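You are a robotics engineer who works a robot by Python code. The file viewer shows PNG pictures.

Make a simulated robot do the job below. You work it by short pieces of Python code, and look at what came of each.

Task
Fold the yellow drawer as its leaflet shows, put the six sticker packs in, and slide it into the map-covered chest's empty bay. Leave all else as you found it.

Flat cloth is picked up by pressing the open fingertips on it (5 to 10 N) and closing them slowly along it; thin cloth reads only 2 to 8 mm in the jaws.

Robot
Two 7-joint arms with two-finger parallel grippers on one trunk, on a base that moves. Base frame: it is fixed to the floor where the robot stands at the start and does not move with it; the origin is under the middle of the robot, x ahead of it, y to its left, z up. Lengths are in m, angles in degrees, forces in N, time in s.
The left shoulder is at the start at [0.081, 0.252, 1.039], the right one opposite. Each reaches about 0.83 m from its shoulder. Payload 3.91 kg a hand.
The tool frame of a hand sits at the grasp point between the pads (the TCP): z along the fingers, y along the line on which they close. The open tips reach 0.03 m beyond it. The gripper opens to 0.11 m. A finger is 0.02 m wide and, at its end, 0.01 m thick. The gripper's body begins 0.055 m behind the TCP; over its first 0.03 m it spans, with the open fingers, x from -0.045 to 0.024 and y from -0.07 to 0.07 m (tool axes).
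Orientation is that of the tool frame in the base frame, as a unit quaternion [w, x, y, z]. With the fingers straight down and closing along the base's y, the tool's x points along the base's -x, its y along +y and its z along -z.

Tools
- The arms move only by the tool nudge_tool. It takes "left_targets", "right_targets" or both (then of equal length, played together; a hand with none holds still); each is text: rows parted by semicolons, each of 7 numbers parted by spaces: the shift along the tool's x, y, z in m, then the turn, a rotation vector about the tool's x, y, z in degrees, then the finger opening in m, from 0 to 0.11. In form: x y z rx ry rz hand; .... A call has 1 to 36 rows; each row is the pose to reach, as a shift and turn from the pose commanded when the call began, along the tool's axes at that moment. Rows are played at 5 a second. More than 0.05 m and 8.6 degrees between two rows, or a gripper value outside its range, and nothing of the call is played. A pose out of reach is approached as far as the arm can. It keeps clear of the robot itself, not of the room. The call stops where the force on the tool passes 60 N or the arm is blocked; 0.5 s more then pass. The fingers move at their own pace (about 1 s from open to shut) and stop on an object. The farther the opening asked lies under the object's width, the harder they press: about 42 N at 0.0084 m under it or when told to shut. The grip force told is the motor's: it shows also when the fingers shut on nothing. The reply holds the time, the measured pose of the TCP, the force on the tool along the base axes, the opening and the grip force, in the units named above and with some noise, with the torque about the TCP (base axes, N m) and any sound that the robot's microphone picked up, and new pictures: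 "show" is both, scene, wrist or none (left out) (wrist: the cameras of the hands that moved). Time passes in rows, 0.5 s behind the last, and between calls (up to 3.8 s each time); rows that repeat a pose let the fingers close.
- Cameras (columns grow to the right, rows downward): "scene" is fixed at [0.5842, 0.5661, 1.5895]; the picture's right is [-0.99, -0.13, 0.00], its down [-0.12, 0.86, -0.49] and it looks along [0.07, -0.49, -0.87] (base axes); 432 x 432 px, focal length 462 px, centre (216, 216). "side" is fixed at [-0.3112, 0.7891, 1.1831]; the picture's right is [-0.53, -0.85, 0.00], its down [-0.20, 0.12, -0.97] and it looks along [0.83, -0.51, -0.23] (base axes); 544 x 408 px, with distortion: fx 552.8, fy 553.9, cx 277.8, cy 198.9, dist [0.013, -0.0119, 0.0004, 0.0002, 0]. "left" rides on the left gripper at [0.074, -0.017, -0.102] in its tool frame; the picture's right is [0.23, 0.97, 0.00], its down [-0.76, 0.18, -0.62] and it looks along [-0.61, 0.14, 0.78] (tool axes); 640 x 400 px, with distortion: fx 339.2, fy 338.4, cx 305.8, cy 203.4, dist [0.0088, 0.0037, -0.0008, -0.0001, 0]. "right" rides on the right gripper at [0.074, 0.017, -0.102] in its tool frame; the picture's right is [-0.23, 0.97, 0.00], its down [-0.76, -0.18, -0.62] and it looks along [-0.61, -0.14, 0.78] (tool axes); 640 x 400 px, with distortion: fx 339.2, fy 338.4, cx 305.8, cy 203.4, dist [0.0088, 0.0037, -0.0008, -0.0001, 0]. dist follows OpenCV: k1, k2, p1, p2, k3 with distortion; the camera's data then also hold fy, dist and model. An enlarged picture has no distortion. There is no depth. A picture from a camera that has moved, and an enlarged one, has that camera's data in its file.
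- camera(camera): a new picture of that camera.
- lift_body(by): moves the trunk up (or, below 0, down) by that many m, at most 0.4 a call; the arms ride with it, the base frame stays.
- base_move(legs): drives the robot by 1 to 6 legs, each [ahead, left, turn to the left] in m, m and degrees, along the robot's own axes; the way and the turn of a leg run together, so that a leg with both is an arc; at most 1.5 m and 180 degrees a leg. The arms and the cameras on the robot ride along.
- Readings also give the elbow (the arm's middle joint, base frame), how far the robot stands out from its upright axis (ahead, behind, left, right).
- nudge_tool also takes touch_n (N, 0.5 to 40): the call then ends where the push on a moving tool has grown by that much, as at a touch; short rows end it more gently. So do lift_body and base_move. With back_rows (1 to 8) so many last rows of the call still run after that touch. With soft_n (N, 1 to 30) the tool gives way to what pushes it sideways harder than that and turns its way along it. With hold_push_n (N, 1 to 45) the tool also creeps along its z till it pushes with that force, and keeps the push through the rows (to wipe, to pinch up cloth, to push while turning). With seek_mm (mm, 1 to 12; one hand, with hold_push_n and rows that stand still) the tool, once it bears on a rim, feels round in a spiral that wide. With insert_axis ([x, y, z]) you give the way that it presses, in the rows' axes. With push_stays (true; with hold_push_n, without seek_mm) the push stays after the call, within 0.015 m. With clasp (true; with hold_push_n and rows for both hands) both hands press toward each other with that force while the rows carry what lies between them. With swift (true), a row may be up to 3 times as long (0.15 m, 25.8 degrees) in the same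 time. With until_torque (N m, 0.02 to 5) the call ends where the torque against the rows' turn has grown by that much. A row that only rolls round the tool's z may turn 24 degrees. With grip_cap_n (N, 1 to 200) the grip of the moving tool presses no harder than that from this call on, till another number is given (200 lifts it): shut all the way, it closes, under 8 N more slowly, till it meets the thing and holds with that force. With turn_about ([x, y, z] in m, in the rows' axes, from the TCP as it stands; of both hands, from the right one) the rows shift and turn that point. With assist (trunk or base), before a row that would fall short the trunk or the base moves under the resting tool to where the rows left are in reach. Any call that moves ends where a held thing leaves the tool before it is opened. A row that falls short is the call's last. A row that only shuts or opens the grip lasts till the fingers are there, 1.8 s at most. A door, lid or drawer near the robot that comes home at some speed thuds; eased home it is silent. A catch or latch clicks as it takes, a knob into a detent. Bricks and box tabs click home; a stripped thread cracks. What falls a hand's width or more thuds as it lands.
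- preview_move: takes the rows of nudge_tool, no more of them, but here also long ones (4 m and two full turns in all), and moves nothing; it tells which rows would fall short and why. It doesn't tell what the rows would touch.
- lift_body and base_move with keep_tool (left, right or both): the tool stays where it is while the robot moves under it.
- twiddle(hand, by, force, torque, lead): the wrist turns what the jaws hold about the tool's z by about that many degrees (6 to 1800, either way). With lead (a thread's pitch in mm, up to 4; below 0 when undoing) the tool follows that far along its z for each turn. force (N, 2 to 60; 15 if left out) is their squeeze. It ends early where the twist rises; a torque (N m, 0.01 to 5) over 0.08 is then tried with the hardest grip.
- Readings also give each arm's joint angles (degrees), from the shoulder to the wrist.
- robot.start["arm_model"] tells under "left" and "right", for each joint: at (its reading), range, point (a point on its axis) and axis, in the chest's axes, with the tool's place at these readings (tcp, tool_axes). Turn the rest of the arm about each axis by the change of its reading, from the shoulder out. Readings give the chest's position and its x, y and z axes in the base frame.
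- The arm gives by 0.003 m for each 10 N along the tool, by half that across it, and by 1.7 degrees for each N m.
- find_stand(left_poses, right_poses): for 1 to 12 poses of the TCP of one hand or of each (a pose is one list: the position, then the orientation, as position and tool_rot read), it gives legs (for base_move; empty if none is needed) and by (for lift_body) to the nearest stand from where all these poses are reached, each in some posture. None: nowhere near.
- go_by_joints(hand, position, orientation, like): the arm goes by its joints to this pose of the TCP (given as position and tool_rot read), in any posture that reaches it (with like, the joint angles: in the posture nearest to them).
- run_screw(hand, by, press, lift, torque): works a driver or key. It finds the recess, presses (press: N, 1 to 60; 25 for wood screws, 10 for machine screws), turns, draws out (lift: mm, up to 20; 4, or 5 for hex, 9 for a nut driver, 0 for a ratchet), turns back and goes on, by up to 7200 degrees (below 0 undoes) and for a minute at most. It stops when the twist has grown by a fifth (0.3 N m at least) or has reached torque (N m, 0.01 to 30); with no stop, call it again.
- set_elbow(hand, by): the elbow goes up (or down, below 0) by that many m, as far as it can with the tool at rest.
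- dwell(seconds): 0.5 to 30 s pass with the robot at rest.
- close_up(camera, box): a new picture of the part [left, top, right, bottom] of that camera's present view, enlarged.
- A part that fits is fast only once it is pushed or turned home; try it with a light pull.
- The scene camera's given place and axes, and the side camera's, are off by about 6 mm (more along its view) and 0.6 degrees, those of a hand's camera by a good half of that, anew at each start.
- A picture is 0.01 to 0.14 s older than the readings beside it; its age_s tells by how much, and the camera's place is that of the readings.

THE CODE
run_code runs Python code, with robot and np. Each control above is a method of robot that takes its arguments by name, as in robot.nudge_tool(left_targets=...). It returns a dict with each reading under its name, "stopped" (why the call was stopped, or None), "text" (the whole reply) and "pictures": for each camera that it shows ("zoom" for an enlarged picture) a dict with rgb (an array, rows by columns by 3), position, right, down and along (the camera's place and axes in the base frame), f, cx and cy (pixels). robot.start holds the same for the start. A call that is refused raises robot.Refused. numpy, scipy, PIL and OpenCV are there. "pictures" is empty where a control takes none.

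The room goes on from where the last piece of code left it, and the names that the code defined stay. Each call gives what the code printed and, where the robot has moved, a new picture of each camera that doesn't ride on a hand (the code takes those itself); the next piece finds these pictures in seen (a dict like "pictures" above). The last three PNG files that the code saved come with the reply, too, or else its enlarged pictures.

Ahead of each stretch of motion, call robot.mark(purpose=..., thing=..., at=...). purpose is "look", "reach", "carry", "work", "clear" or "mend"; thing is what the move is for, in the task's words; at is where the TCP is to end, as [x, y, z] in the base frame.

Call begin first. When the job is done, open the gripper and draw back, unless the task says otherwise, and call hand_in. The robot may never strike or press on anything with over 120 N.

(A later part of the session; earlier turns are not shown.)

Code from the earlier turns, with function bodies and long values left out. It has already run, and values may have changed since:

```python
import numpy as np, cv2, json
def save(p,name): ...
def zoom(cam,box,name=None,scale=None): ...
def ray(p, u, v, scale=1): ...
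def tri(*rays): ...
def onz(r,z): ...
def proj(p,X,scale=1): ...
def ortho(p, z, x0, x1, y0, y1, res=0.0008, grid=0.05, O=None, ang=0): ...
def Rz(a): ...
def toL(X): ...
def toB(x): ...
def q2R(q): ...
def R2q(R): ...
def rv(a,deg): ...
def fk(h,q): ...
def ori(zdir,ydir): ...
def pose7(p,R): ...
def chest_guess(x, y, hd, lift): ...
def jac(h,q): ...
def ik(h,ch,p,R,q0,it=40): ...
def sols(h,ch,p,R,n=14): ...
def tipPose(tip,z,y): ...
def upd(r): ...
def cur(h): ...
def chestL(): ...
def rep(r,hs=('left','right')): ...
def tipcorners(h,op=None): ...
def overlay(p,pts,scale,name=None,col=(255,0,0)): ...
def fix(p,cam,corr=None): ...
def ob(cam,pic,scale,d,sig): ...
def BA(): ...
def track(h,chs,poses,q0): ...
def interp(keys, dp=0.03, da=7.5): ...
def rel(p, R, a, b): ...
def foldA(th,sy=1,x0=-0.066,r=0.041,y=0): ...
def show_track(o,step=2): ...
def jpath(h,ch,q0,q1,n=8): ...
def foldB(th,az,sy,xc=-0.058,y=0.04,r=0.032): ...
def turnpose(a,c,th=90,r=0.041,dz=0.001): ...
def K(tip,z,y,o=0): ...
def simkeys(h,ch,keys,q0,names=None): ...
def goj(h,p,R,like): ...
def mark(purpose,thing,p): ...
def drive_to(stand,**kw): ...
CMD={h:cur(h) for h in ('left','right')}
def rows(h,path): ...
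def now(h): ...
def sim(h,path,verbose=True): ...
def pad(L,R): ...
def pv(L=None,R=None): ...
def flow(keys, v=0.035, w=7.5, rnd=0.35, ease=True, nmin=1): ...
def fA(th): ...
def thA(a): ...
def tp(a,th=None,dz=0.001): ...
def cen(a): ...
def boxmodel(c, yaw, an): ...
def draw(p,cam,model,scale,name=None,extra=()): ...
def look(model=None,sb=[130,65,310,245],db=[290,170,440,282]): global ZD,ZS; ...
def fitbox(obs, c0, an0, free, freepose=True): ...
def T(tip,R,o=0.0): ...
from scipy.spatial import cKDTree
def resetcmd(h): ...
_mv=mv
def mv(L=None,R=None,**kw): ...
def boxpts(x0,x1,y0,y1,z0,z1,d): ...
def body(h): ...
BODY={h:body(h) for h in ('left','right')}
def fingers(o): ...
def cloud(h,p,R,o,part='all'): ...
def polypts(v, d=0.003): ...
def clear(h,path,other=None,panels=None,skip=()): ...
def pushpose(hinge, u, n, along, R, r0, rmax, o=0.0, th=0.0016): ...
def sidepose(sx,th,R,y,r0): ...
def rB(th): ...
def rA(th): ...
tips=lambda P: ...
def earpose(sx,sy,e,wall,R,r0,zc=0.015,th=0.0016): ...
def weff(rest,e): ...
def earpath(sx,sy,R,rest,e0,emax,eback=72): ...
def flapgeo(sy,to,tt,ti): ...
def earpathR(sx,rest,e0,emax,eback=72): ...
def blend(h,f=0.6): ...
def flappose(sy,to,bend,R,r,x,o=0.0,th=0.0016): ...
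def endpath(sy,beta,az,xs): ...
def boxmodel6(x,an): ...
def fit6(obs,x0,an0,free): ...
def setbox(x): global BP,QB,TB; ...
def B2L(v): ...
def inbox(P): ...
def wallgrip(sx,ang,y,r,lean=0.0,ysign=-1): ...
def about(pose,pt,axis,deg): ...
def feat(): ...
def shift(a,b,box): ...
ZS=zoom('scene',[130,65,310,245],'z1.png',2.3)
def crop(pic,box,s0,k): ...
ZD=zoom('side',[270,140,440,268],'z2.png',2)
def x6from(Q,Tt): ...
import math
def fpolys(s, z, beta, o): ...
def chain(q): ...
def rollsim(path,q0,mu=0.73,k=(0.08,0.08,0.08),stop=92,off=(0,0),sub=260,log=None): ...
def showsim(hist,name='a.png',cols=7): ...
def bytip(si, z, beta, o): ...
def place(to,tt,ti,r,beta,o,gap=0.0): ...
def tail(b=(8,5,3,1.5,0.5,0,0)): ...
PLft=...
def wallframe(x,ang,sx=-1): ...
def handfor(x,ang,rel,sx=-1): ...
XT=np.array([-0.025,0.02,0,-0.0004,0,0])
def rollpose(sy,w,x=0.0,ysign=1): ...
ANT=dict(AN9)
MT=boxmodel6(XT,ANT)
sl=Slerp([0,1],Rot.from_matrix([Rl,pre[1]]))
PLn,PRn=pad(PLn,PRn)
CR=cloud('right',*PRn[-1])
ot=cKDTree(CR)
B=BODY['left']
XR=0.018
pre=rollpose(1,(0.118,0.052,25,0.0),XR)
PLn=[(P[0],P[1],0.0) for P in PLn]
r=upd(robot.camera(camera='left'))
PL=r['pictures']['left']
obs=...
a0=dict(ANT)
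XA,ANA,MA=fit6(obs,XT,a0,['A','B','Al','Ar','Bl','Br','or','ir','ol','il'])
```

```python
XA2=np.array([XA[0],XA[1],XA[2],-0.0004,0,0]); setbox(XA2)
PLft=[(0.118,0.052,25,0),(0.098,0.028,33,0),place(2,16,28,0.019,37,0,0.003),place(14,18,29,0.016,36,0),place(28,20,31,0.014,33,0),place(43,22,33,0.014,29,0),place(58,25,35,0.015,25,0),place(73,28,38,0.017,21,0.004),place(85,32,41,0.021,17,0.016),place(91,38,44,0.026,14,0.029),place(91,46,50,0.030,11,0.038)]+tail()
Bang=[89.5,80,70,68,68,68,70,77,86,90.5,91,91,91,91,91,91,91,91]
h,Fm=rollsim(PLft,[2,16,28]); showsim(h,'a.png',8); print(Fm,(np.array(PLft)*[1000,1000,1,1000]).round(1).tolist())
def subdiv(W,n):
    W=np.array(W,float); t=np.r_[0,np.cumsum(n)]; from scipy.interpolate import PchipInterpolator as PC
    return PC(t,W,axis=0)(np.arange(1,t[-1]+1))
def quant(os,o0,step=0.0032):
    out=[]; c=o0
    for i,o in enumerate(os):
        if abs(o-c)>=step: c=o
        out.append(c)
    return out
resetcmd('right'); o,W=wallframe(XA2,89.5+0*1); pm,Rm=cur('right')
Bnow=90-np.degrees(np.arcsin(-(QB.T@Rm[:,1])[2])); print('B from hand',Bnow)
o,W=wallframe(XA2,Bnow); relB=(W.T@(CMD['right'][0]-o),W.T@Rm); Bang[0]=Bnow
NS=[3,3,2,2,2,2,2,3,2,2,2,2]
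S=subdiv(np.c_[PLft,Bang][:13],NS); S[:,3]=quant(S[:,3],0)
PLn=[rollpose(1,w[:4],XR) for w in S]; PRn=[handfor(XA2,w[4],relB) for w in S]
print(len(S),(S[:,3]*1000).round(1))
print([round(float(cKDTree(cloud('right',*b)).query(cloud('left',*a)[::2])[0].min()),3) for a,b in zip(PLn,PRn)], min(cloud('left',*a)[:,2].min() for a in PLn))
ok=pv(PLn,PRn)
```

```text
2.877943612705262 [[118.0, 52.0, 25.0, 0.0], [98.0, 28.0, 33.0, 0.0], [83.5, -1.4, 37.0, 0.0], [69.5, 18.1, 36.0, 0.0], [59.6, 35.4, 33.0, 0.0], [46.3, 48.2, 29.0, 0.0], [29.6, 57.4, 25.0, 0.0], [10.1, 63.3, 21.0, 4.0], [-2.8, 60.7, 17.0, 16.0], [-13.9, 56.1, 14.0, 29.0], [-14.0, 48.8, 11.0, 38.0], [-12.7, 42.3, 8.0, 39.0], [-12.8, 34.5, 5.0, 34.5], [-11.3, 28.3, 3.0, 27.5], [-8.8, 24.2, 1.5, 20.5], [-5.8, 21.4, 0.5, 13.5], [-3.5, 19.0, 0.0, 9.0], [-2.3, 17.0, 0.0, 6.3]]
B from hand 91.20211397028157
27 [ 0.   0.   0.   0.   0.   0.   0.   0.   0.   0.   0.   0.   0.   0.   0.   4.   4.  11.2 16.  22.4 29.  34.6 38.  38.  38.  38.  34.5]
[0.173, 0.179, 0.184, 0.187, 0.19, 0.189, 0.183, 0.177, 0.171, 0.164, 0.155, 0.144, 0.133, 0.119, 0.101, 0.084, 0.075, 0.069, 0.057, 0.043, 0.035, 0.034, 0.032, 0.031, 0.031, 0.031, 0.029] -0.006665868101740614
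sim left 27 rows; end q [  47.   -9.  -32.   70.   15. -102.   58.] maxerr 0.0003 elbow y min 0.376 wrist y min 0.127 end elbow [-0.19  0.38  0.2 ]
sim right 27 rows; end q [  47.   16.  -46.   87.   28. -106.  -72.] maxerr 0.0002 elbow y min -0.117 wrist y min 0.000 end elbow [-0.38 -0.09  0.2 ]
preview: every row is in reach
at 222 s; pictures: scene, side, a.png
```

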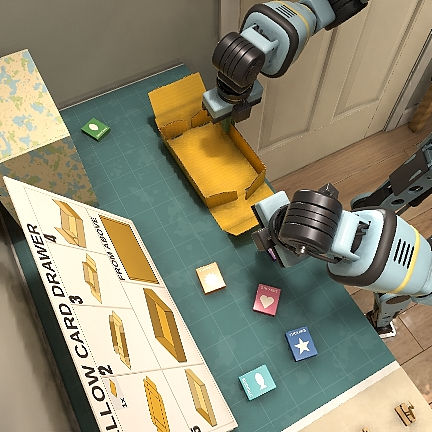

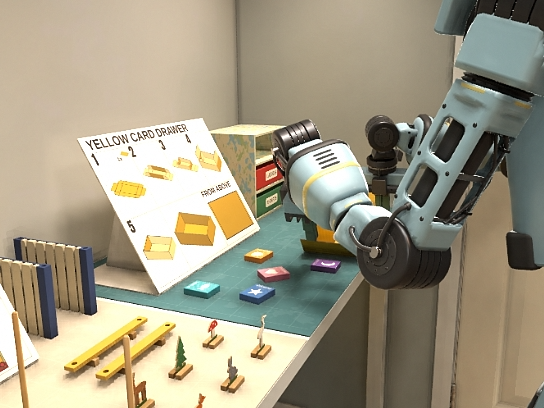

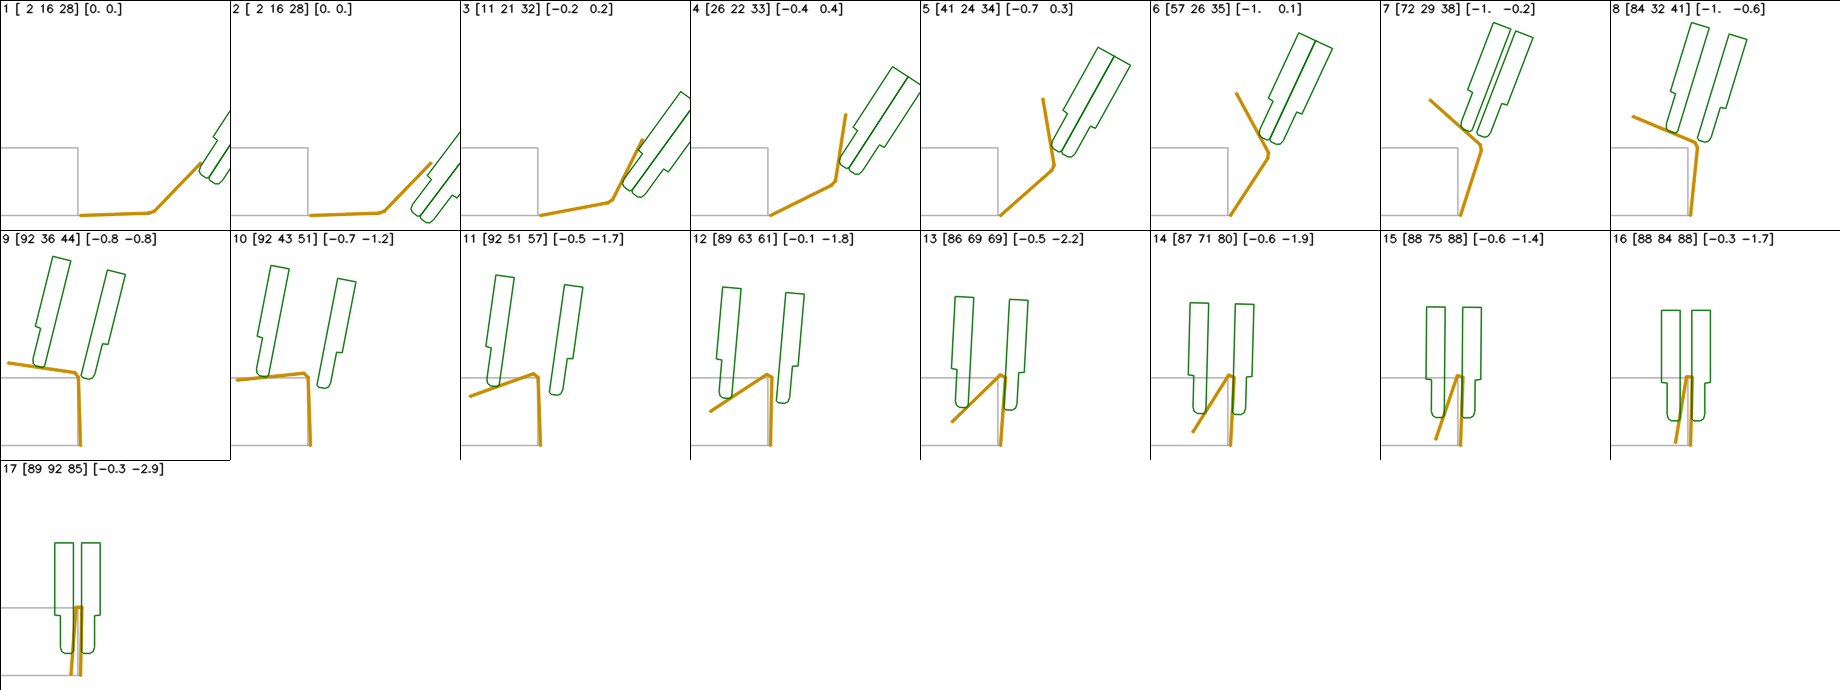

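```python
for head in ([(0.103,0.029,33,0),(0.087,0.023,37,0),(0.073,0.027,36,0)],[(0.106,0.026,33,0),(0.087,0.014,38,0),(0.0705,0.0185,36,0)]):
    P=[PLft[0]]+head+PLft[4:8]
    for off in [(0,0),(0.002,0.002),(-0.002,0.002),(0.002,-0.002),(-0.002,-0.002)]:
        h,Fm=rollsim(P,[2,16,28],off=off,sub=200); print(off,round(Fm,1),[int(x[0][0]) for x in h],[int(x[0][1]+x[0][2]) for x in h],[x[5] for x in h])
```

```text
(0, 0) 1.3 [2, 2, 5, 11, 26, 42, 62] [44, 48, 65, 83, 86, 87, 83] [[], [13], [29, 32], [29], [26, 29], [26, 29], [26]]
(0.002, 0.002) 1.2 [2, 2, 5, 10, 25, 40, 60] [44, 48, 63, 81, 82, 84, 81] [[], [10], [31, 35], [31], [31], [29, 31], [29, 32]]
(-0.002, 0.002) 1.2 [2, 3, 5, 11, 27, 44, 64] [44, 50, 70, 85, 86, 85, 79] [[], [38, 13], [30, 34], [30], [27, 30], [28, 30], [28]]
(0.002, -0.002) 1.4 [2, 2, 5, 10, 24, 41, 61] [44, 46, 60, 81, 84, 87, 85] [[], [13], [31], [27], [25, 28], [25, 28], [25]]
(-0.002, -0.002) 1.5 [2, 3, 4, 11, 27, 44, 66] [44, 48, 68, 87, 89, 89, 84] [[], [16], [26, 30], [26], [24, 27], [24, 27], [24]]
(0, 0) 1.5 [2, 2, 1, 16, 31, 48, 68] [44, 44, 71, 75, 78, 79, 73] [[], [], [23, 27], [23], [21, 24], [21, 24], [21]]
(0.002, 0.002) 1.4 [2, 2, 3, 18, 33, 48, 66] [44, 44, 64, 68, 70, 72, 71] [[], [], [24, 27], [24], [24], [21, 24], [23, 26]]
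(-0.002, 0.002) 1.4 [2, 2, 2, 18, 34, 51, 70] [44, 46, 74, 76, 76, 76, 71] [[], [19], [23, 27], [24], [21, 24], [21, 24], [23]]
(0.002, -0.002) 1.6 [2, 2, 0, 14, 29, 45, 65] [44, 44, 68, 74, 78, 83, 79] [[], [], [23, 27], [23], [21, 24], [21, 24], [21]]
(-0.002, -0.002) 2.3 [2, 2, -2, 15, 30, 48, 69] [44, 44, 78, 82, 85, 86, 79] [[], [], [23, 26], [23], [20, 23], [20, 23], [21]]
at 222 s; pictures: none, as the robot has not moved
```

```python
P=[(0.118,0.052,25,0),(0.106,0.027,34,0),(0.086,0.0115,40,0),place(16,20,31,0.020,37,0),place(30,21,32,0.020,33,0),place(44,23,34,0.020,29,0),place(58,26,36,0.021,25,0),place(73,29,39,0.022,21,0.004),place(86,32,41,0.025,17,0.018),place(91,38,44,0.028,14,0.031),place(91,46,50,0.031,11,0.039)]+tail()
print((np.array(P)*[1000,1000,1,1000]).round(1).tolist())
for off in [(0,0),(0.002,0.002),(-0.002,0.002),(0.002,-0.002),(-0.002,-0.002)]:
    h,Fm=rollsim(P[:13],[2,16,28],off=off,sub=200); print(off,round(Fm,1),[int(x[0][0]) for x in h],[int(x[0][1]+x[0][2]) for x in h],[x[5][:1] for x in h])
    if off==(0,0): showsim(h,'a.png',6)
print(min(cloud('left',*rollpose(1,w,XR))[:,2].min() for w in P))
```

```text
[[118.0, 52.0, 25.0, 0.0], [106.0, 27.0, 34.0, 0.0], [86.0, 11.5, 40.0, 0.0], [67.6, 25.2, 37.0, 0.0], [58.3, 43.3, 33.0, 0.0], [43.6, 54.7, 29.0, 0.0], [26.0, 62.4, 25.0, 0.0], [5.8, 66.0, 21.0, 4.0], [-6.7, 61.5, 17.0, 18.0], [-14.9, 56.1, 14.0, 31.0], [-14.5, 48.6, 11.0, 39.0], [-12.7, 42.3, 8.0, 39.0], [-12.8, 34.5, 5.0, 34.5], [-11.3, 28.3, 3.0, 27.5], [-8.8, 24.2, 1.5, 20.5], [-5.8, 21.4, 0.5, 13.5], [-3.5, 19.0, 0.0, 9.0], [-2.3, 17.0, 0.0, 6.3]]
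(0, 0) 16.2 [2, 2, 5, 23, 38, 53, 70, 81, 82, 85, 82, 83] [44, 44, 73, 66, 70, 71, 72, 79, 105, 91, 104, 114] [[], [], [25], [25], [25], [23], [25], [25], [51], [44], [46], [44]]
(0.002, 0.002) 14.9 [2, 2, 5, 23, 36, 50, 66, 77, 79, 72, 68, 66] [44, 44, 70, 64, 66, 70, 73, 81, 91, 136, 157, 168] [[], [], [28], [28], [28], [25], [28], [28], [37], [47], [43], [37]]
(-0.002, 0.002) 10.0 [2, 2, 7, 25, 40, 55, 68, 77, 77, 63, 52, 45] [44, 44, 75, 67, 68, 69, 74, 83, 105, 134, 139, 148] [[], [21], [25], [26], [26], [23], [29], [31], [9], [12], [19], [26]]
(0.002, -0.002) 2.1 [2, 2, 4, 22, 35, 50, 70, 85, 92, 92, 92, 86] [44, 44, 69, 65, 70, 74, 73, 76, 84, 98, 112, 130] [[], [], [24], [25], [25], [22], [22], [18], [25], [28], [26], [33]]
(-0.002, -0.002) 4.1 [2, 1, 4, 23, 37, 54, 74, 86, 92, 92, 92, 89] [44, 46, 77, 72, 75, 77, 72, 78, 84, 97, 110, 126] [[], [3], [24], [24], [21], [21], [22], [21], [29], [32], [30], [35]]
0.005872123903134605
at 222 s; pictures: a.png
```

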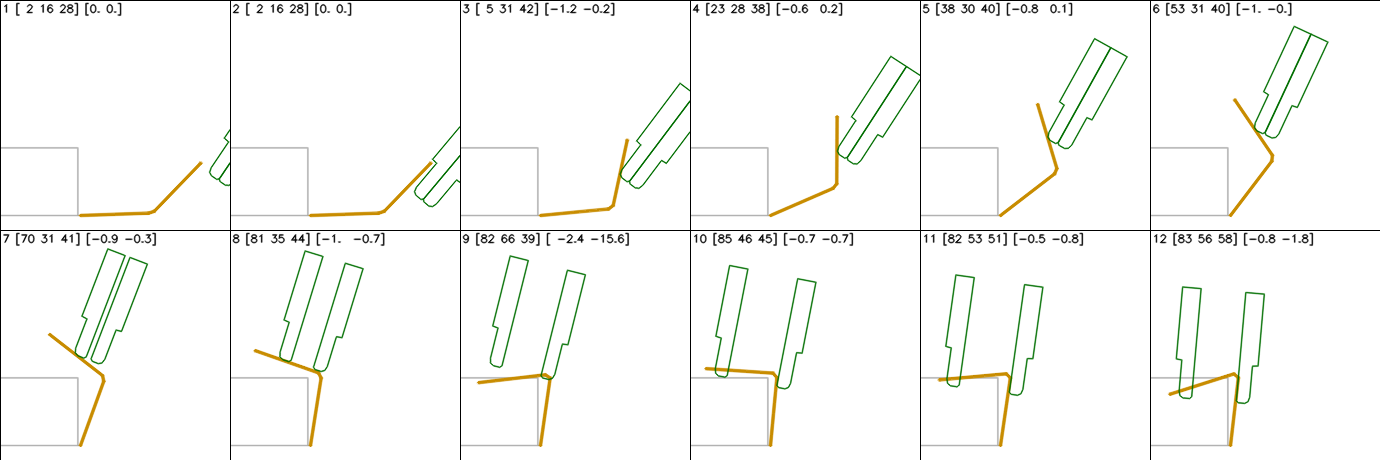

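```python
def tail2():
    return [bytip(si,z,be,o) for si,z,be,o in [(-0.033,0.045,6,0.044),(-0.031,0.036,4,0.037),(-0.025,0.029,2.5,0.0275),(-0.019,0.0245,1.5,0.0205),(-0.0125,0.0215,0.5,0.0135),(-0.008,0.019,0,0.009),(-0.0055,0.017,0,0.0063)]]
P=[(0.118,0.052,25,0),(0.106,0.027,34,0),(0.086,0.0115,40,0),place(16,20,31,0.020,37,0),place(31,21,32,0.019,32,0),place(46,23,34,0.018,27,0.0),place(61,26,36,0.018,22,0.010),place(76,29,39,0.019,17,0.026),place(89,32,41,0.024,13,0.040),place(91,38,44,0.030,10,0.048),place(91,46,50,0.033,8,0.049)]+tail2()
print((np.array(P)*[1000,1000,1,1000]).round(1).tolist())
for off,mu,k in [((0,0),0.73,(0.08,)*3),((0.002,0.002),0.73,(0.08,)*3),((-0.002,0.002),0.73,(0.08,)*3),((0.002,-0.002),0.73,(0.08,)*3),((-0.002,-0.002),0.73,(0.08,)*3),((0,0),0.73,(0.11,0.07,0.07)),((0,0),0.55,(0.1,0.07,0.07))]:
    h,Fm=rollsim(P[:14],[2,16,28],off=off,mu=mu,k=k,sub=200); print(off,mu,k[0],round(Fm,1),[int(x[0][0]) for x in h],[int(x[0][1]+x[0][2]) for x in h])
    if mu==0.55: showsim(h,'a.png',7)
```

```text
[[118.0, 52.0, 25.0, 0.0], [106.0, 27.0, 34.0, 0.0], [86.0, 11.5, 40.0, 0.0], [67.6, 25.2, 37.0, 0.0], [57.4, 43.4, 32.0, 0.0], [42.2, 54.3, 27.0, 0.0], [29.0, 59.3, 22.0, 10.0], [15.3, 61.4, 17.0, 26.0], [1.8, 58.6, 13.0, 40.0], [-8.3, 56.0, 10.0, 48.0], [-11.3, 48.7, 8.0, 49.0], [-11.1, 42.7, 6.0, 44.0], [-12.5, 34.7, 4.0, 37.0], [-11.3, 28.4, 2.5, 27.5], [-8.8, 24.2, 1.5, 20.5], [-5.8, 21.4, 0.5, 13.5], [-3.5, 19.0, 0.0, 9.0], [-2.3, 17.0, 0.0, 6.3]]
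(0, 0) 0.73 0.08 2.3 [2, 2, 5, 23, 37, 52, 72, 84, 87, 90, 88, 88, 86] [44, 44, 73, 68, 74, 77, 75, 79, 87, 96, 109, 123, 138]
(0.002, 0.002) 0.73 0.08 2.3 [2, 2, 5, 23, 36, 50, 68, 80, 82, 85, 83, 83, 83] [44, 44, 70, 66, 70, 75, 75, 81, 88, 97, 110, 124, 139]
(-0.002, 0.002) 0.73 0.08 2.9 [2, 2, 7, 25, 40, 55, 72, 80, 81, 84, 81, 84, 88] [44, 44, 75, 70, 72, 74, 73, 83, 91, 99, 110, 121, 134]
(0.002, -0.002) 0.73 0.08 2.0 [2, 2, 4, 22, 35, 50, 69, 87, 92, 92, 91, 87, 83] [44, 44, 69, 67, 74, 81, 79, 78, 83, 98, 112, 128, 142]
(-0.002, -0.002) 0.73 0.08 2.7 [2, 1, 4, 23, 37, 53, 74, 89, 92, 92, 91, 89, 88] [44, 46, 77, 74, 79, 83, 77, 77, 84, 97, 110, 125, 139]
(0, 0) 0.73 0.11 6.9 [2, 2, 5, 23, 35, 45, 47, 37, 40, 38, 37, 30, 26] [44, 44, 73, 70, 77, 87, 102, 102, 110, 124, 134, 146, 154]
(0, 0) 0.55 0.1 6.8 [2, 2, 6, 24, 34, 41, 42, 33, 36, 34, 31, 26, 22] [44, 44, 71, 68, 79, 91, 105, 105, 112, 124, 133, 146, 153]
at 222 s; pictures: a.png
```

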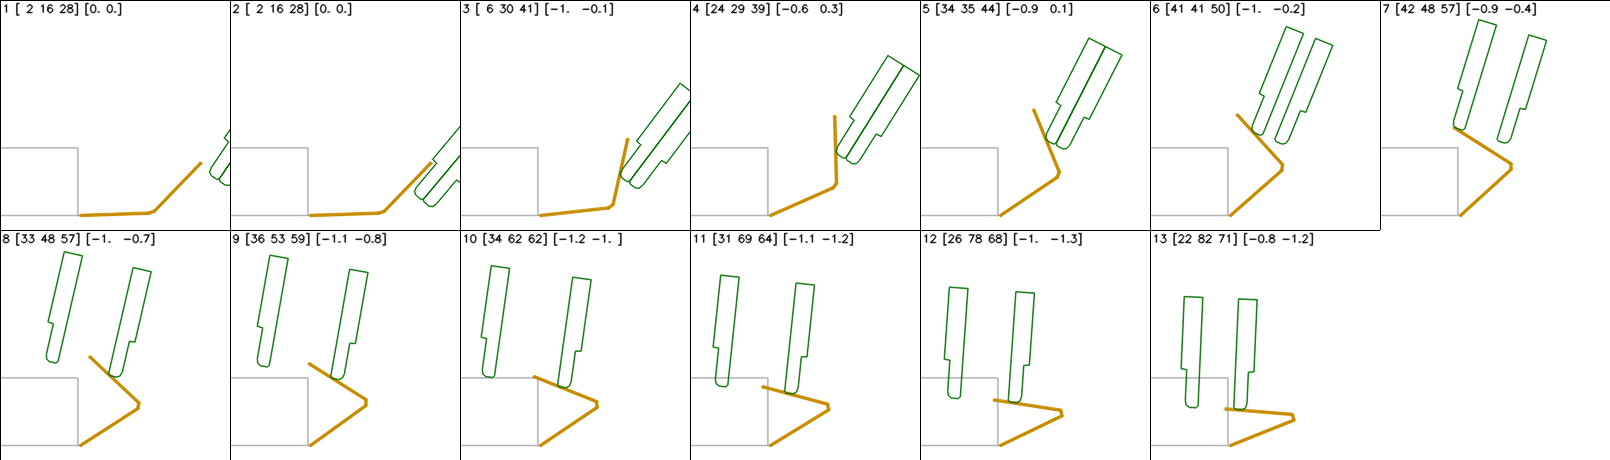

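```python
S=subdiv([(0.118,0.052,25,0,Bnow),(0.113,0.037,31,0,78),(0.106,0.023,37,0,68)],[3,3])
PLn=[rollpose(1,w[:4],XR) for w in S]; PRn=[handfor(XA2,w[4],relB) for w in S]
mark('reach','yellow drawer, left end wall',PLn[-1][0]); r=_mv(PLn,PRn)
r=upd(robot.camera(camera='left')); PL=r['pictures']['left']
ANB=dict(ANA); ANB.update(B=68,ol=13); MB=boxmodel6(XA2,ANB); draw(PL,'left',MB,2,'l.png')
look(MB,sb=[120,85,300,265],db=[260,175,430,303])
```

```text
left off by [-1.1  1.1  1.2] mm 0.43 deg
right off by [-0.4  2.2  0.1] mm 0.3 deg
t 223.3 stopped: None
left tcp [-0.0166  0.2454  0.049 ] tip [-0.0162  0.2272  0.0252] z [ 0.016 -0.606 -0.795] y [-0.023  0.795 -0.607] 
    F [-0.7  0.  -0.4] T [0.01 0.01 0.02] open 0.0 grip 32.1 elbow [-0.265  0.528  0.125] q [19.9, 7.8, -10.3, 102.2, 39.2, -86.2, 40.4]
right tcp [-0.1116 -0.025   0.0473] tip [-0.1006 -0.0293  0.0198] z [ 0.37  -0.143 -0.918] y [-0.929 -0.024 -0.37 ] 
    F [0.2 0.4 1.7] T [-0.08 -0.04  0.03] open 0.001 grip 42.3 elbow [-0.462 -0.118  0.171] q [34.4, 25.8, -44.4, 106.2, 18.7, -87.7, -65.3]
  | left joints allow a turn about the tool's z of: [250.0, -50.0]
  | right joints allow a turn about the tool's z of: [120.0, -170.0]
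at 223 s; pictures: scene, side, l.png, z1.png, z2.png
```

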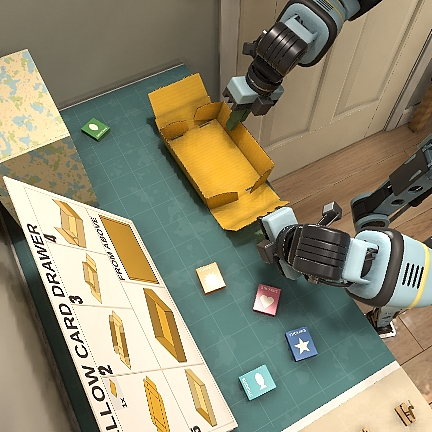

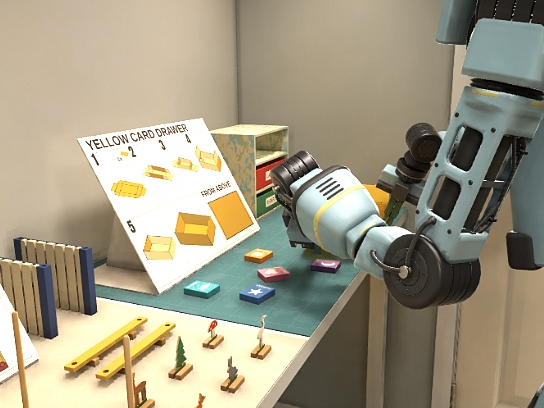

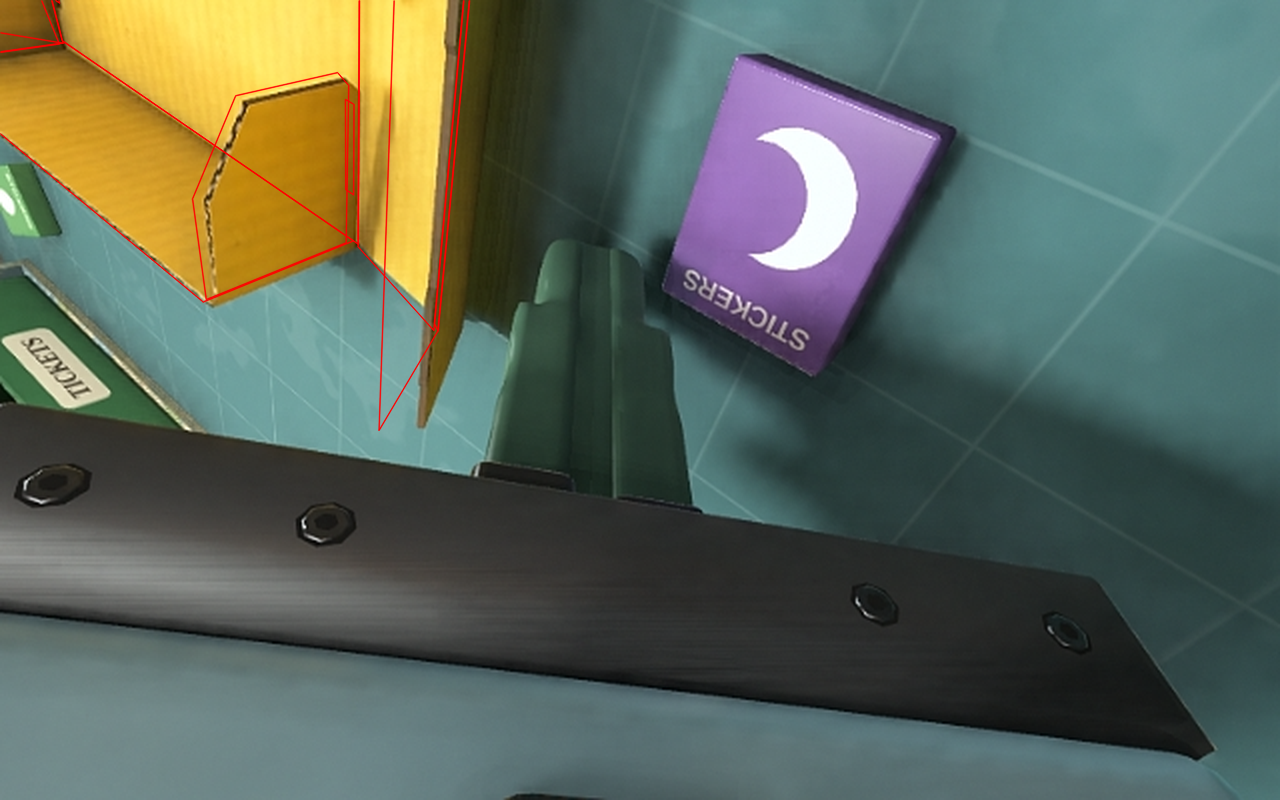

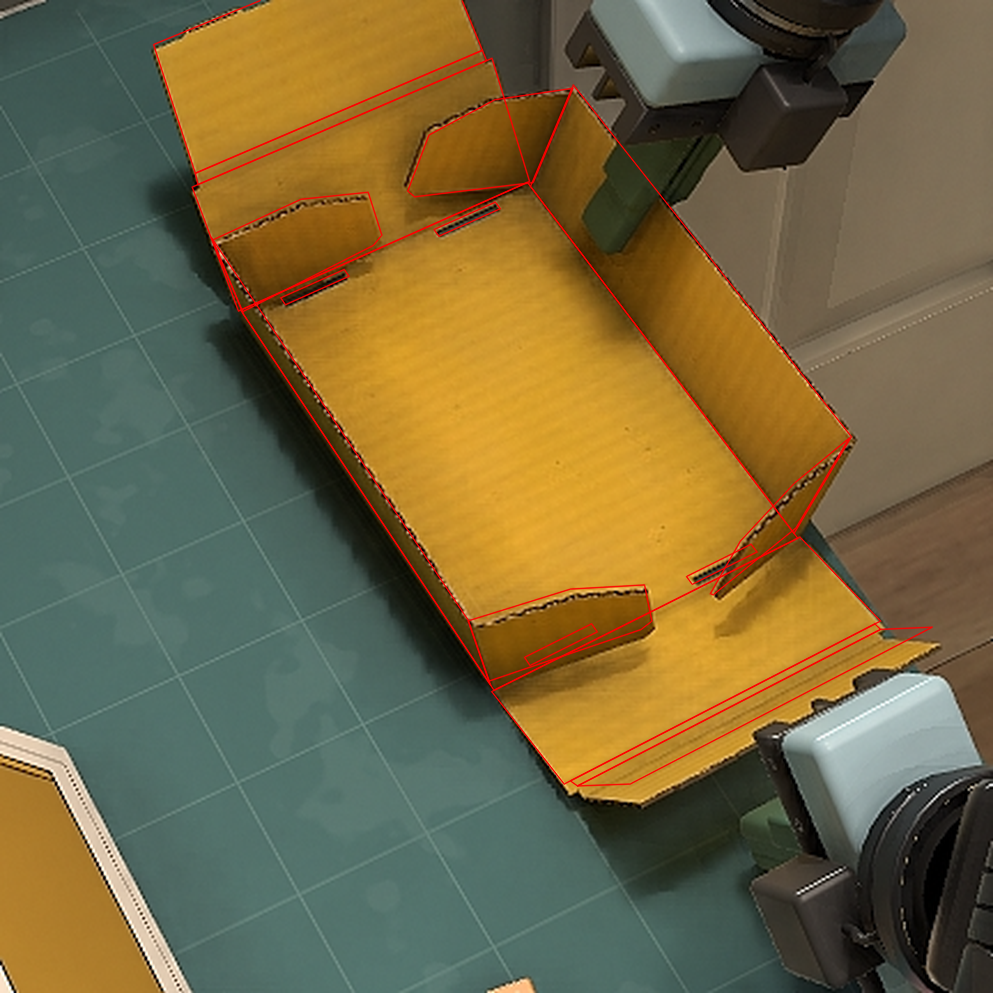

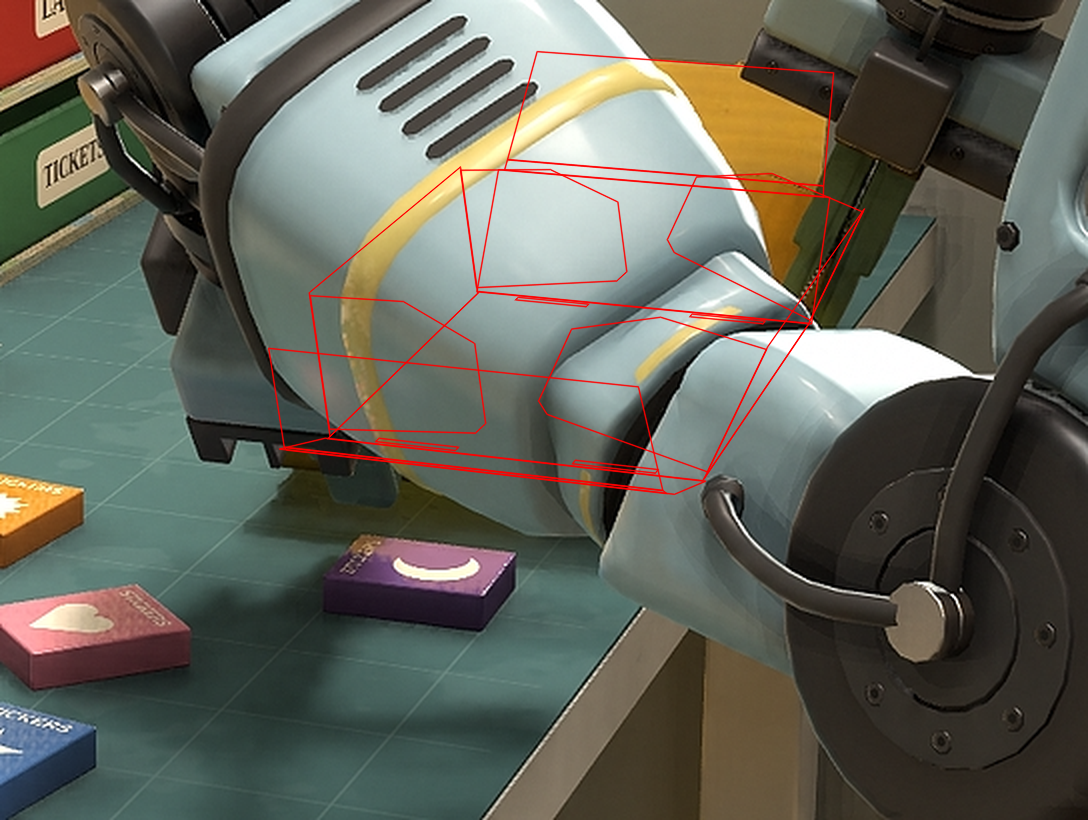

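```python
def mk(rs):
    st=[(22,19,30,34,0),(36,20,31,31,0),(50,22,33,28,0),(64,24,34,24,0),(77,26,36,20,0.012),(88,28,37,16,0.026),(92,31,39,13,0.036),(92,38,44,10,0.044),(92,46,50,8,0.047)]
    return [(0.106,0.023,37,0),(0.088,0.011,38,0),(0.074,0.0105,37,0)]+[place(a,b,c,r,be,o) for (a,b,c,be,o),r in zip(st,rs)]+tail2()
cases=[((0,0),0.73,(0.08,)*3),((0.002,0.002),0.73,(0.11,0.07,0.07)),((-0.002,0.002),0.73,(0.11,0.07,0.07)),((0.002,-0.002),0.73,(0.11,0.07,0.07)),((-0.002,-0.002),0.73,(0.08,)*3),((0,0),0.73,(0.13,0.07,0.07)),((0,0),0.58,(0.1,0.07,0.07))]
for rs in ([0.011,0.010,0.010,0.010,0.011,0.013,0.019,0.027,0.032],[0.008,0.006,0.005,0.005,0.006,0.009,0.017,0.026,0.032]):
    P=mk(rs); print((np.array(P[:12])*[1000,1000,1,1000]).round(1).tolist())
    for off,mu,k in cases:
        h,Fm=rollsim(P[:14],[9,16,28],off=off,mu=mu,k=k,sub=160); print(off,mu,k[0],round(Fm,1),[int(x[0][0]) for x in h],[int(x[0][1]+x[0][2]) for x in h])
        if k[0]==0.13: showsim(h,'a.png' if rs[0]>0.01 else 'b.png',7)
```

```text
[[106.0, 23.0, 37.0, 0.0], [88.0, 11.0, 38.0, 0.0], [74.0, 10.5, 37.0, 0.0], [61.9, 23.0, 34.0, 0.0], [53.3, 38.6, 31.0, 0.0], [40.6, 48.8, 28.0, 0.0], [26.2, 55.6, 24.0, 0.0], [14.8, 59.1, 20.0, 12.0], [7.4, 57.8, 16.0, 26.0], [1.8, 57.4, 13.0, 36.0], [-8.4, 55.5, 10.0, 44.0], [-12.2, 48.3, 8.0, 47.0]]
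(0, 0) 0.73 0.08 1.9 [9, 8, 16, 33, 47, 61, 76, 87, 90, 92, 92, 91, 90] [44, 46, 68, 60, 63, 67, 61, 65, 73, 81, 95, 108, 123]
(0.002, 0.002) 0.73 0.11 6.6 [9, 9, 15, 30, 39, 49, 53, 50, 39, 42, 40, 38, 34] [44, 46, 64, 60, 71, 80, 92, 105, 98, 106, 120, 130, 144]
(-0.002, 0.002) 0.73 0.11 3.9 [9, 9, 17, 34, 46, 57, 58, 54, 44, 46, 44, 41, 42] [44, 50, 72, 63, 70, 75, 90, 104, 78, 89, 107, 117, 136]
(0.002, -0.002) 0.73 0.11 5.4 [9, 9, 14, 31, 44, 57, 72, 77, 71, 71, 75, 74, 79] [44, 44, 63, 59, 66, 73, 73, 86, 98, 105, 111, 120, 130]
(-0.002, -0.002) 0.73 0.08 2.3 [9, 8, 16, 34, 49, 63, 81, 92, 92, 92, 92, 91, 90] [44, 46, 73, 65, 68, 71, 58, 62, 76, 85, 98, 110, 125]
(0, 0) 0.73 0.13 1.6 [9, 8, 15, 32, 42, 51, 46, 46, 34, 36, 32, 32, 33] [44, 46, 68, 63, 74, 84, 102, 111, 78, 84, 94, 97, 102]
(0, 0) 0.58 0.1 3.7 [9, 9, 16, 32, 45, 58, 64, 60, 57, 47, 45, 42, 38] [44, 46, 68, 61, 68, 72, 85, 101, 107, 87, 108, 120, 138]
[[106.0, 23.0, 37.0, 0.0], [88.0, 11.0, 38.0, 0.0], [74.0, 10.5, 37.0, 0.0], [60.9, 20.2, 34.0, 0.0], [53.0, 34.6, 31.0, 0.0], [41.9, 44.0, 28.0, 0.0], [28.8, 51.3, 24.0, 0.0], [18.5, 55.8, 20.0, 12.0], [10.9, 55.9, 16.0, 26.0], [3.7, 56.7, 13.0, 36.0], [-7.4, 55.3, 10.0, 44.0], [-12.2, 48.3, 8.0, 47.0]]
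(0, 0) 0.73 0.08 2.3 [9, 8, 13, 29, 41, 56, 73, 88, 91, 92, 92, 91, 90] [44, 46, 76, 71, 78, 81, 70, 62, 69, 81, 95, 108, 123]
(0.002, 0.002) 0.73 0.11 7.2 [9, 9, 12, 27, 39, 52, 65, 62, 58, 48, 47, 45, 38] [44, 46, 72, 68, 74, 77, 77, 95, 103, 101, 121, 133, 145]
(-0.002, 0.002) 0.73 0.11 3.1 [9, 9, 14, 30, 43, 58, 71, 67, 61, 51, 49, 47, 45] [44, 50, 81, 75, 78, 77, 75, 93, 102, 81, 104, 117, 137]
(0.002, -0.002) 0.73 0.11 2.6 [9, 9, 11, 27, 39, 53, 70, 84, 88, 79, 75, 74, 79] [44, 44, 70, 70, 80, 85, 79, 75, 80, 98, 111, 120, 130]
(-0.002, -0.002) 0.73 0.08 4.5 [9, 8, 14, 30, 44, 58, 77, 92, 92, 92, 92, 91, 90] [44, 46, 83, 79, 87, 88, 73, 61, 76, 85, 98, 110, 125]
(0, 0) 0.73 0.13 3.0 [9, 8, 13, 28, 41, 55, 69, 62, 55, 46, 45, 42, 40] [44, 46, 77, 74, 80, 83, 79, 99, 108, 87, 108, 120, 139]
(0, 0) 0.58 0.1 5.4 [9, 9, 13, 29, 42, 56, 73, 79, 72, 72, 77, 77, 81] [44, 46, 75, 71, 78, 80, 71, 82, 96, 102, 107, 115, 126]
at 223 s; pictures: a.png, b.png
```

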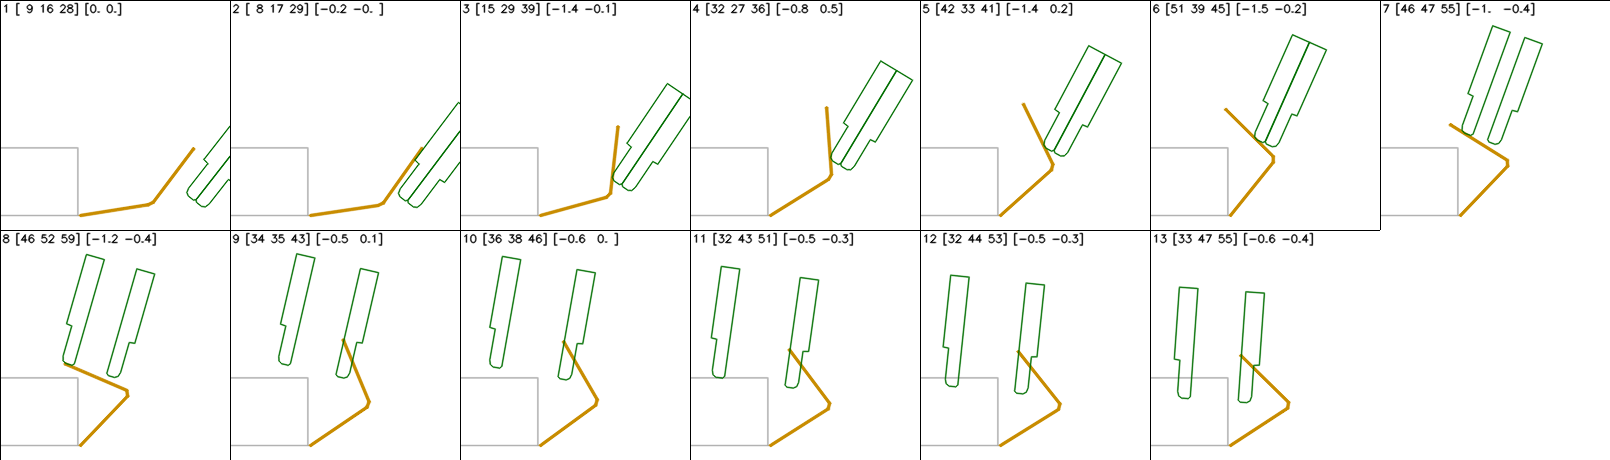

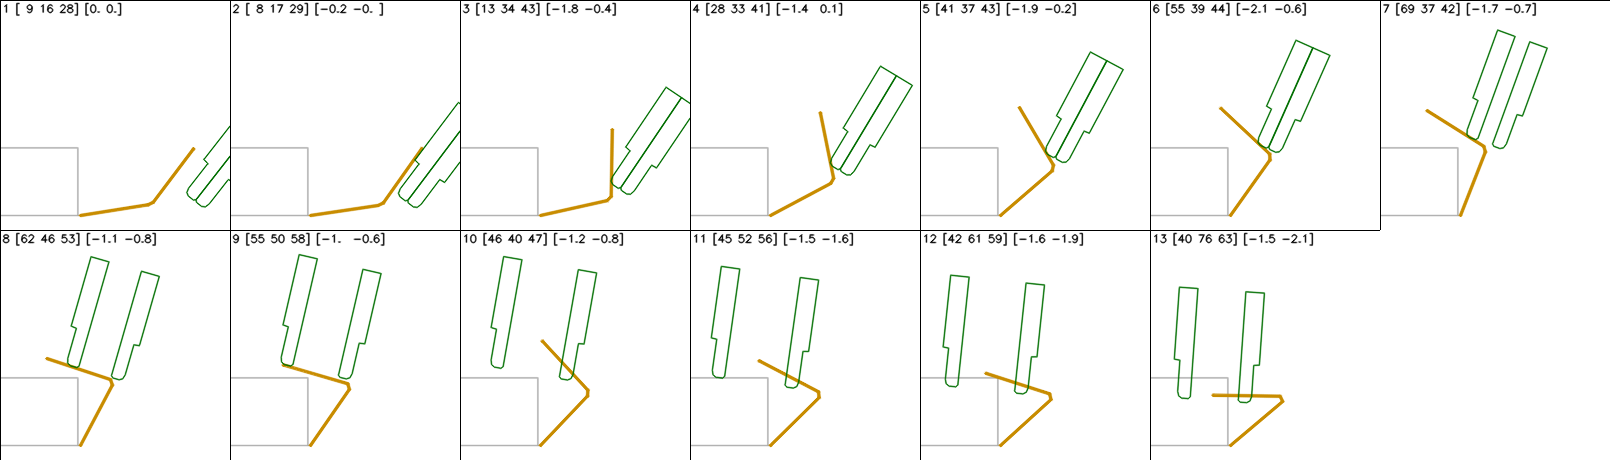

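```python
def cup(to,rho,beta,o,gap=0.0):
    t=math.radians(to); b=math.radians(beta); c=np.array([math.cos(t),math.sin(t)])*rho+np.array([math.sin(t),-math.cos(t)])*(0.0004+gap)
    return (c[0]-o/2*math.cos(b),c[1]+o/2*math.sin(b),beta,o)
P=[(0.106,0.023,37,0),(0.088,0.011,39,0),(0.074,0.0105,41,0),place(22,19,30,0.010,45,0),place(35,20,31,0.010,50,0.008),cup(42,0.047,54,0.022,0.006),cup(56,0.044,52,0.030),cup(68,0.044,43,0.031),cup(80,0.044,32,0.031),cup(90,0.044,21,0.031),cup(90,0.040,12,0.0345,0.0005),cup(90,0.034,6,0.0345,0.001),cup(90,0.028,3,0.029,0.0015)]+tail2()[3:]
print((np.array(P)*[1000,1000,1,1000]).round(1).tolist())
for off,mu,k in cases:
    h,Fm=rollsim(P,[9,16,28],off=off,mu=mu,k=k,sub=160); print(off,mu,k[0],round(Fm,1),[int(x[0][0]) for x in h],[int(x[0][1]+x[0][2]) for x in h])
    if k[0]==0.13: showsim(h,'b.png',8)
    if off==(0,0) and k[0]==0.08: showsim(h,'a.png',8)
o=sim('left',interp([rollpose(1,w,XR) for w in P],0.02,5)); print([round(cloud('left',*rollpose(1,w,XR))[:,2].min(),3) for w in P]); print([x[0].round(0).tolist() for x in o[::3]],min(x[2][3][2] for x in o))
```

```text
[[106.0, 23.0, 37.0, 0.0], [88.0, 11.0, 39.0, 0.0], [74.0, 10.5, 41.0, 0.0], [61.4, 24.4, 45.0, 0.0], [54.3, 32.8, 50.0, 8.0], [32.7, 35.6, 54.0, 22.0], [15.7, 48.1, 52.0, 30.0], [5.5, 51.2, 43.0, 31.0], [-5.1, 51.5, 32.0, 31.0], [-14.1, 49.6, 21.0, 31.0], [-16.0, 43.6, 12.0, 34.5], [-15.8, 35.8, 6.0, 34.5], [-12.6, 28.8, 3.0, 29.0], [-8.8, 24.2, 1.5, 20.5], [-5.8, 21.4, 0.5, 13.5], [-3.5, 19.0, 0.0, 9.0], [-2.3, 17.0, 0.0, 6.3]]
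(0, 0) 0.73 0.08 6.0 [9, 9, 18, 30, 50, 75, 81, 87, 91, 92, 92, 87, 87, 88, 88, 89] [44, 44, 61, 64, 110, 64, 72, 80, 90, 103, 119, 136, 151, 163, 172, 176]
(0.002, 0.002) 0.73 0.11 3.6 [9, 9, 17, 29, 47, 67, 66, 77, 87, 86, 85, 84, 84, 85, 86, 86] [44, 44, 59, 60, 98, 73, 88, 88, 90, 105, 120, 136, 151, 164, 174, 178]
(-0.002, 0.002) 0.73 0.11 4.9 [9, 9, 19, 32, 53, 68, 71, 82, 92, 91, 91, 90, 89, 90, 91, 91] [44, 46, 66, 66, 107, 78, 86, 84, 85, 100, 115, 131, 147, 160, 170, 175]
(0.002, -0.002) 0.73 0.11 5.2 [9, 9, 15, 27, 46, 70, 64, 76, 86, 86, 85, 84, 84, 85, 86, 86] [44, 44, 59, 65, 115, 77, 97, 97, 98, 111, 126, 140, 155, 167, 174, 179]
(-0.002, -0.002) 0.73 0.08 9.5 [9, 9, 18, 32, 53, 75, 71, 81, 92, 92, 92, 91, 90, 91, 91, 92] [44, 44, 64, 69, 126, 76, 92, 93, 92, 106, 119, 136, 150, 162, 171, 175]
(0, 0) 0.73 0.13 5.1 [9, 9, 17, 30, 49, 64, 67, 79, 89, 88, 87, 86, 87, 88, 88, 88] [44, 44, 62, 65, 112, 86, 91, 91, 92, 106, 120, 135, 150, 163, 172, 177]
(0, 0) 0.58 0.1 5.2 [9, 9, 18, 30, 50, 69, 67, 79, 89, 89, 88, 87, 87, 88, 88, 89] [44, 44, 62, 65, 111, 78, 92, 90, 92, 105, 120, 136, 151, 164, 172, 177]
sim left 27 rows; end q [  48.  -10.  -33.   66.   12. -102.   58.] maxerr 0.0002 elbow y min 0.369 wrist y min 0.116 end elbow [-0.19  0.37  0.2 ]
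[np.float64(0.018), np.float64(0.006), np.float64(0.005), np.float64(0.018), np.float64(0.023), np.float64(0.019), np.float64(0.029), np.float64(0.035), np.float64(0.039), np.float64(0.041), np.float64(0.039), np.float64(0.034), np.float64(0.028), np.float64(0.025), np.float64(0.022), np.float64(0.02), np.float64(0.018)]
[[20.0, 7.0, -11.0, 100.0, 39.0, -84.0, 39.0], [21.0, 4.0, -11.0, 97.0, 42.0, -79.0, 37.0], [20.0, 2.0, -9.0, 96.0, 47.0, -75.0, 33.0], [23.0, -0.0, -11.0, 94.0, 44.0, -75.0, 35.0], [29.0, -2.0, -17.0, 93.0, 32.0, -84.0, 45.0], [35.0, -4.0, -22.0, 88.0, 25.0, -91.0, 51.0], [42.0, -7.0, -27.0, 80.0, 19.0, -97.0, 56.0], [47.0, -10.0, -31.0, 71.0, 14.0, -101.0, 58.0], [48.0, -10.0, -32.0, 66.0, 13.0, -102.0, 58.0]] 0.1218168266641379
at 223 s; pictures: a.png, b.png
```

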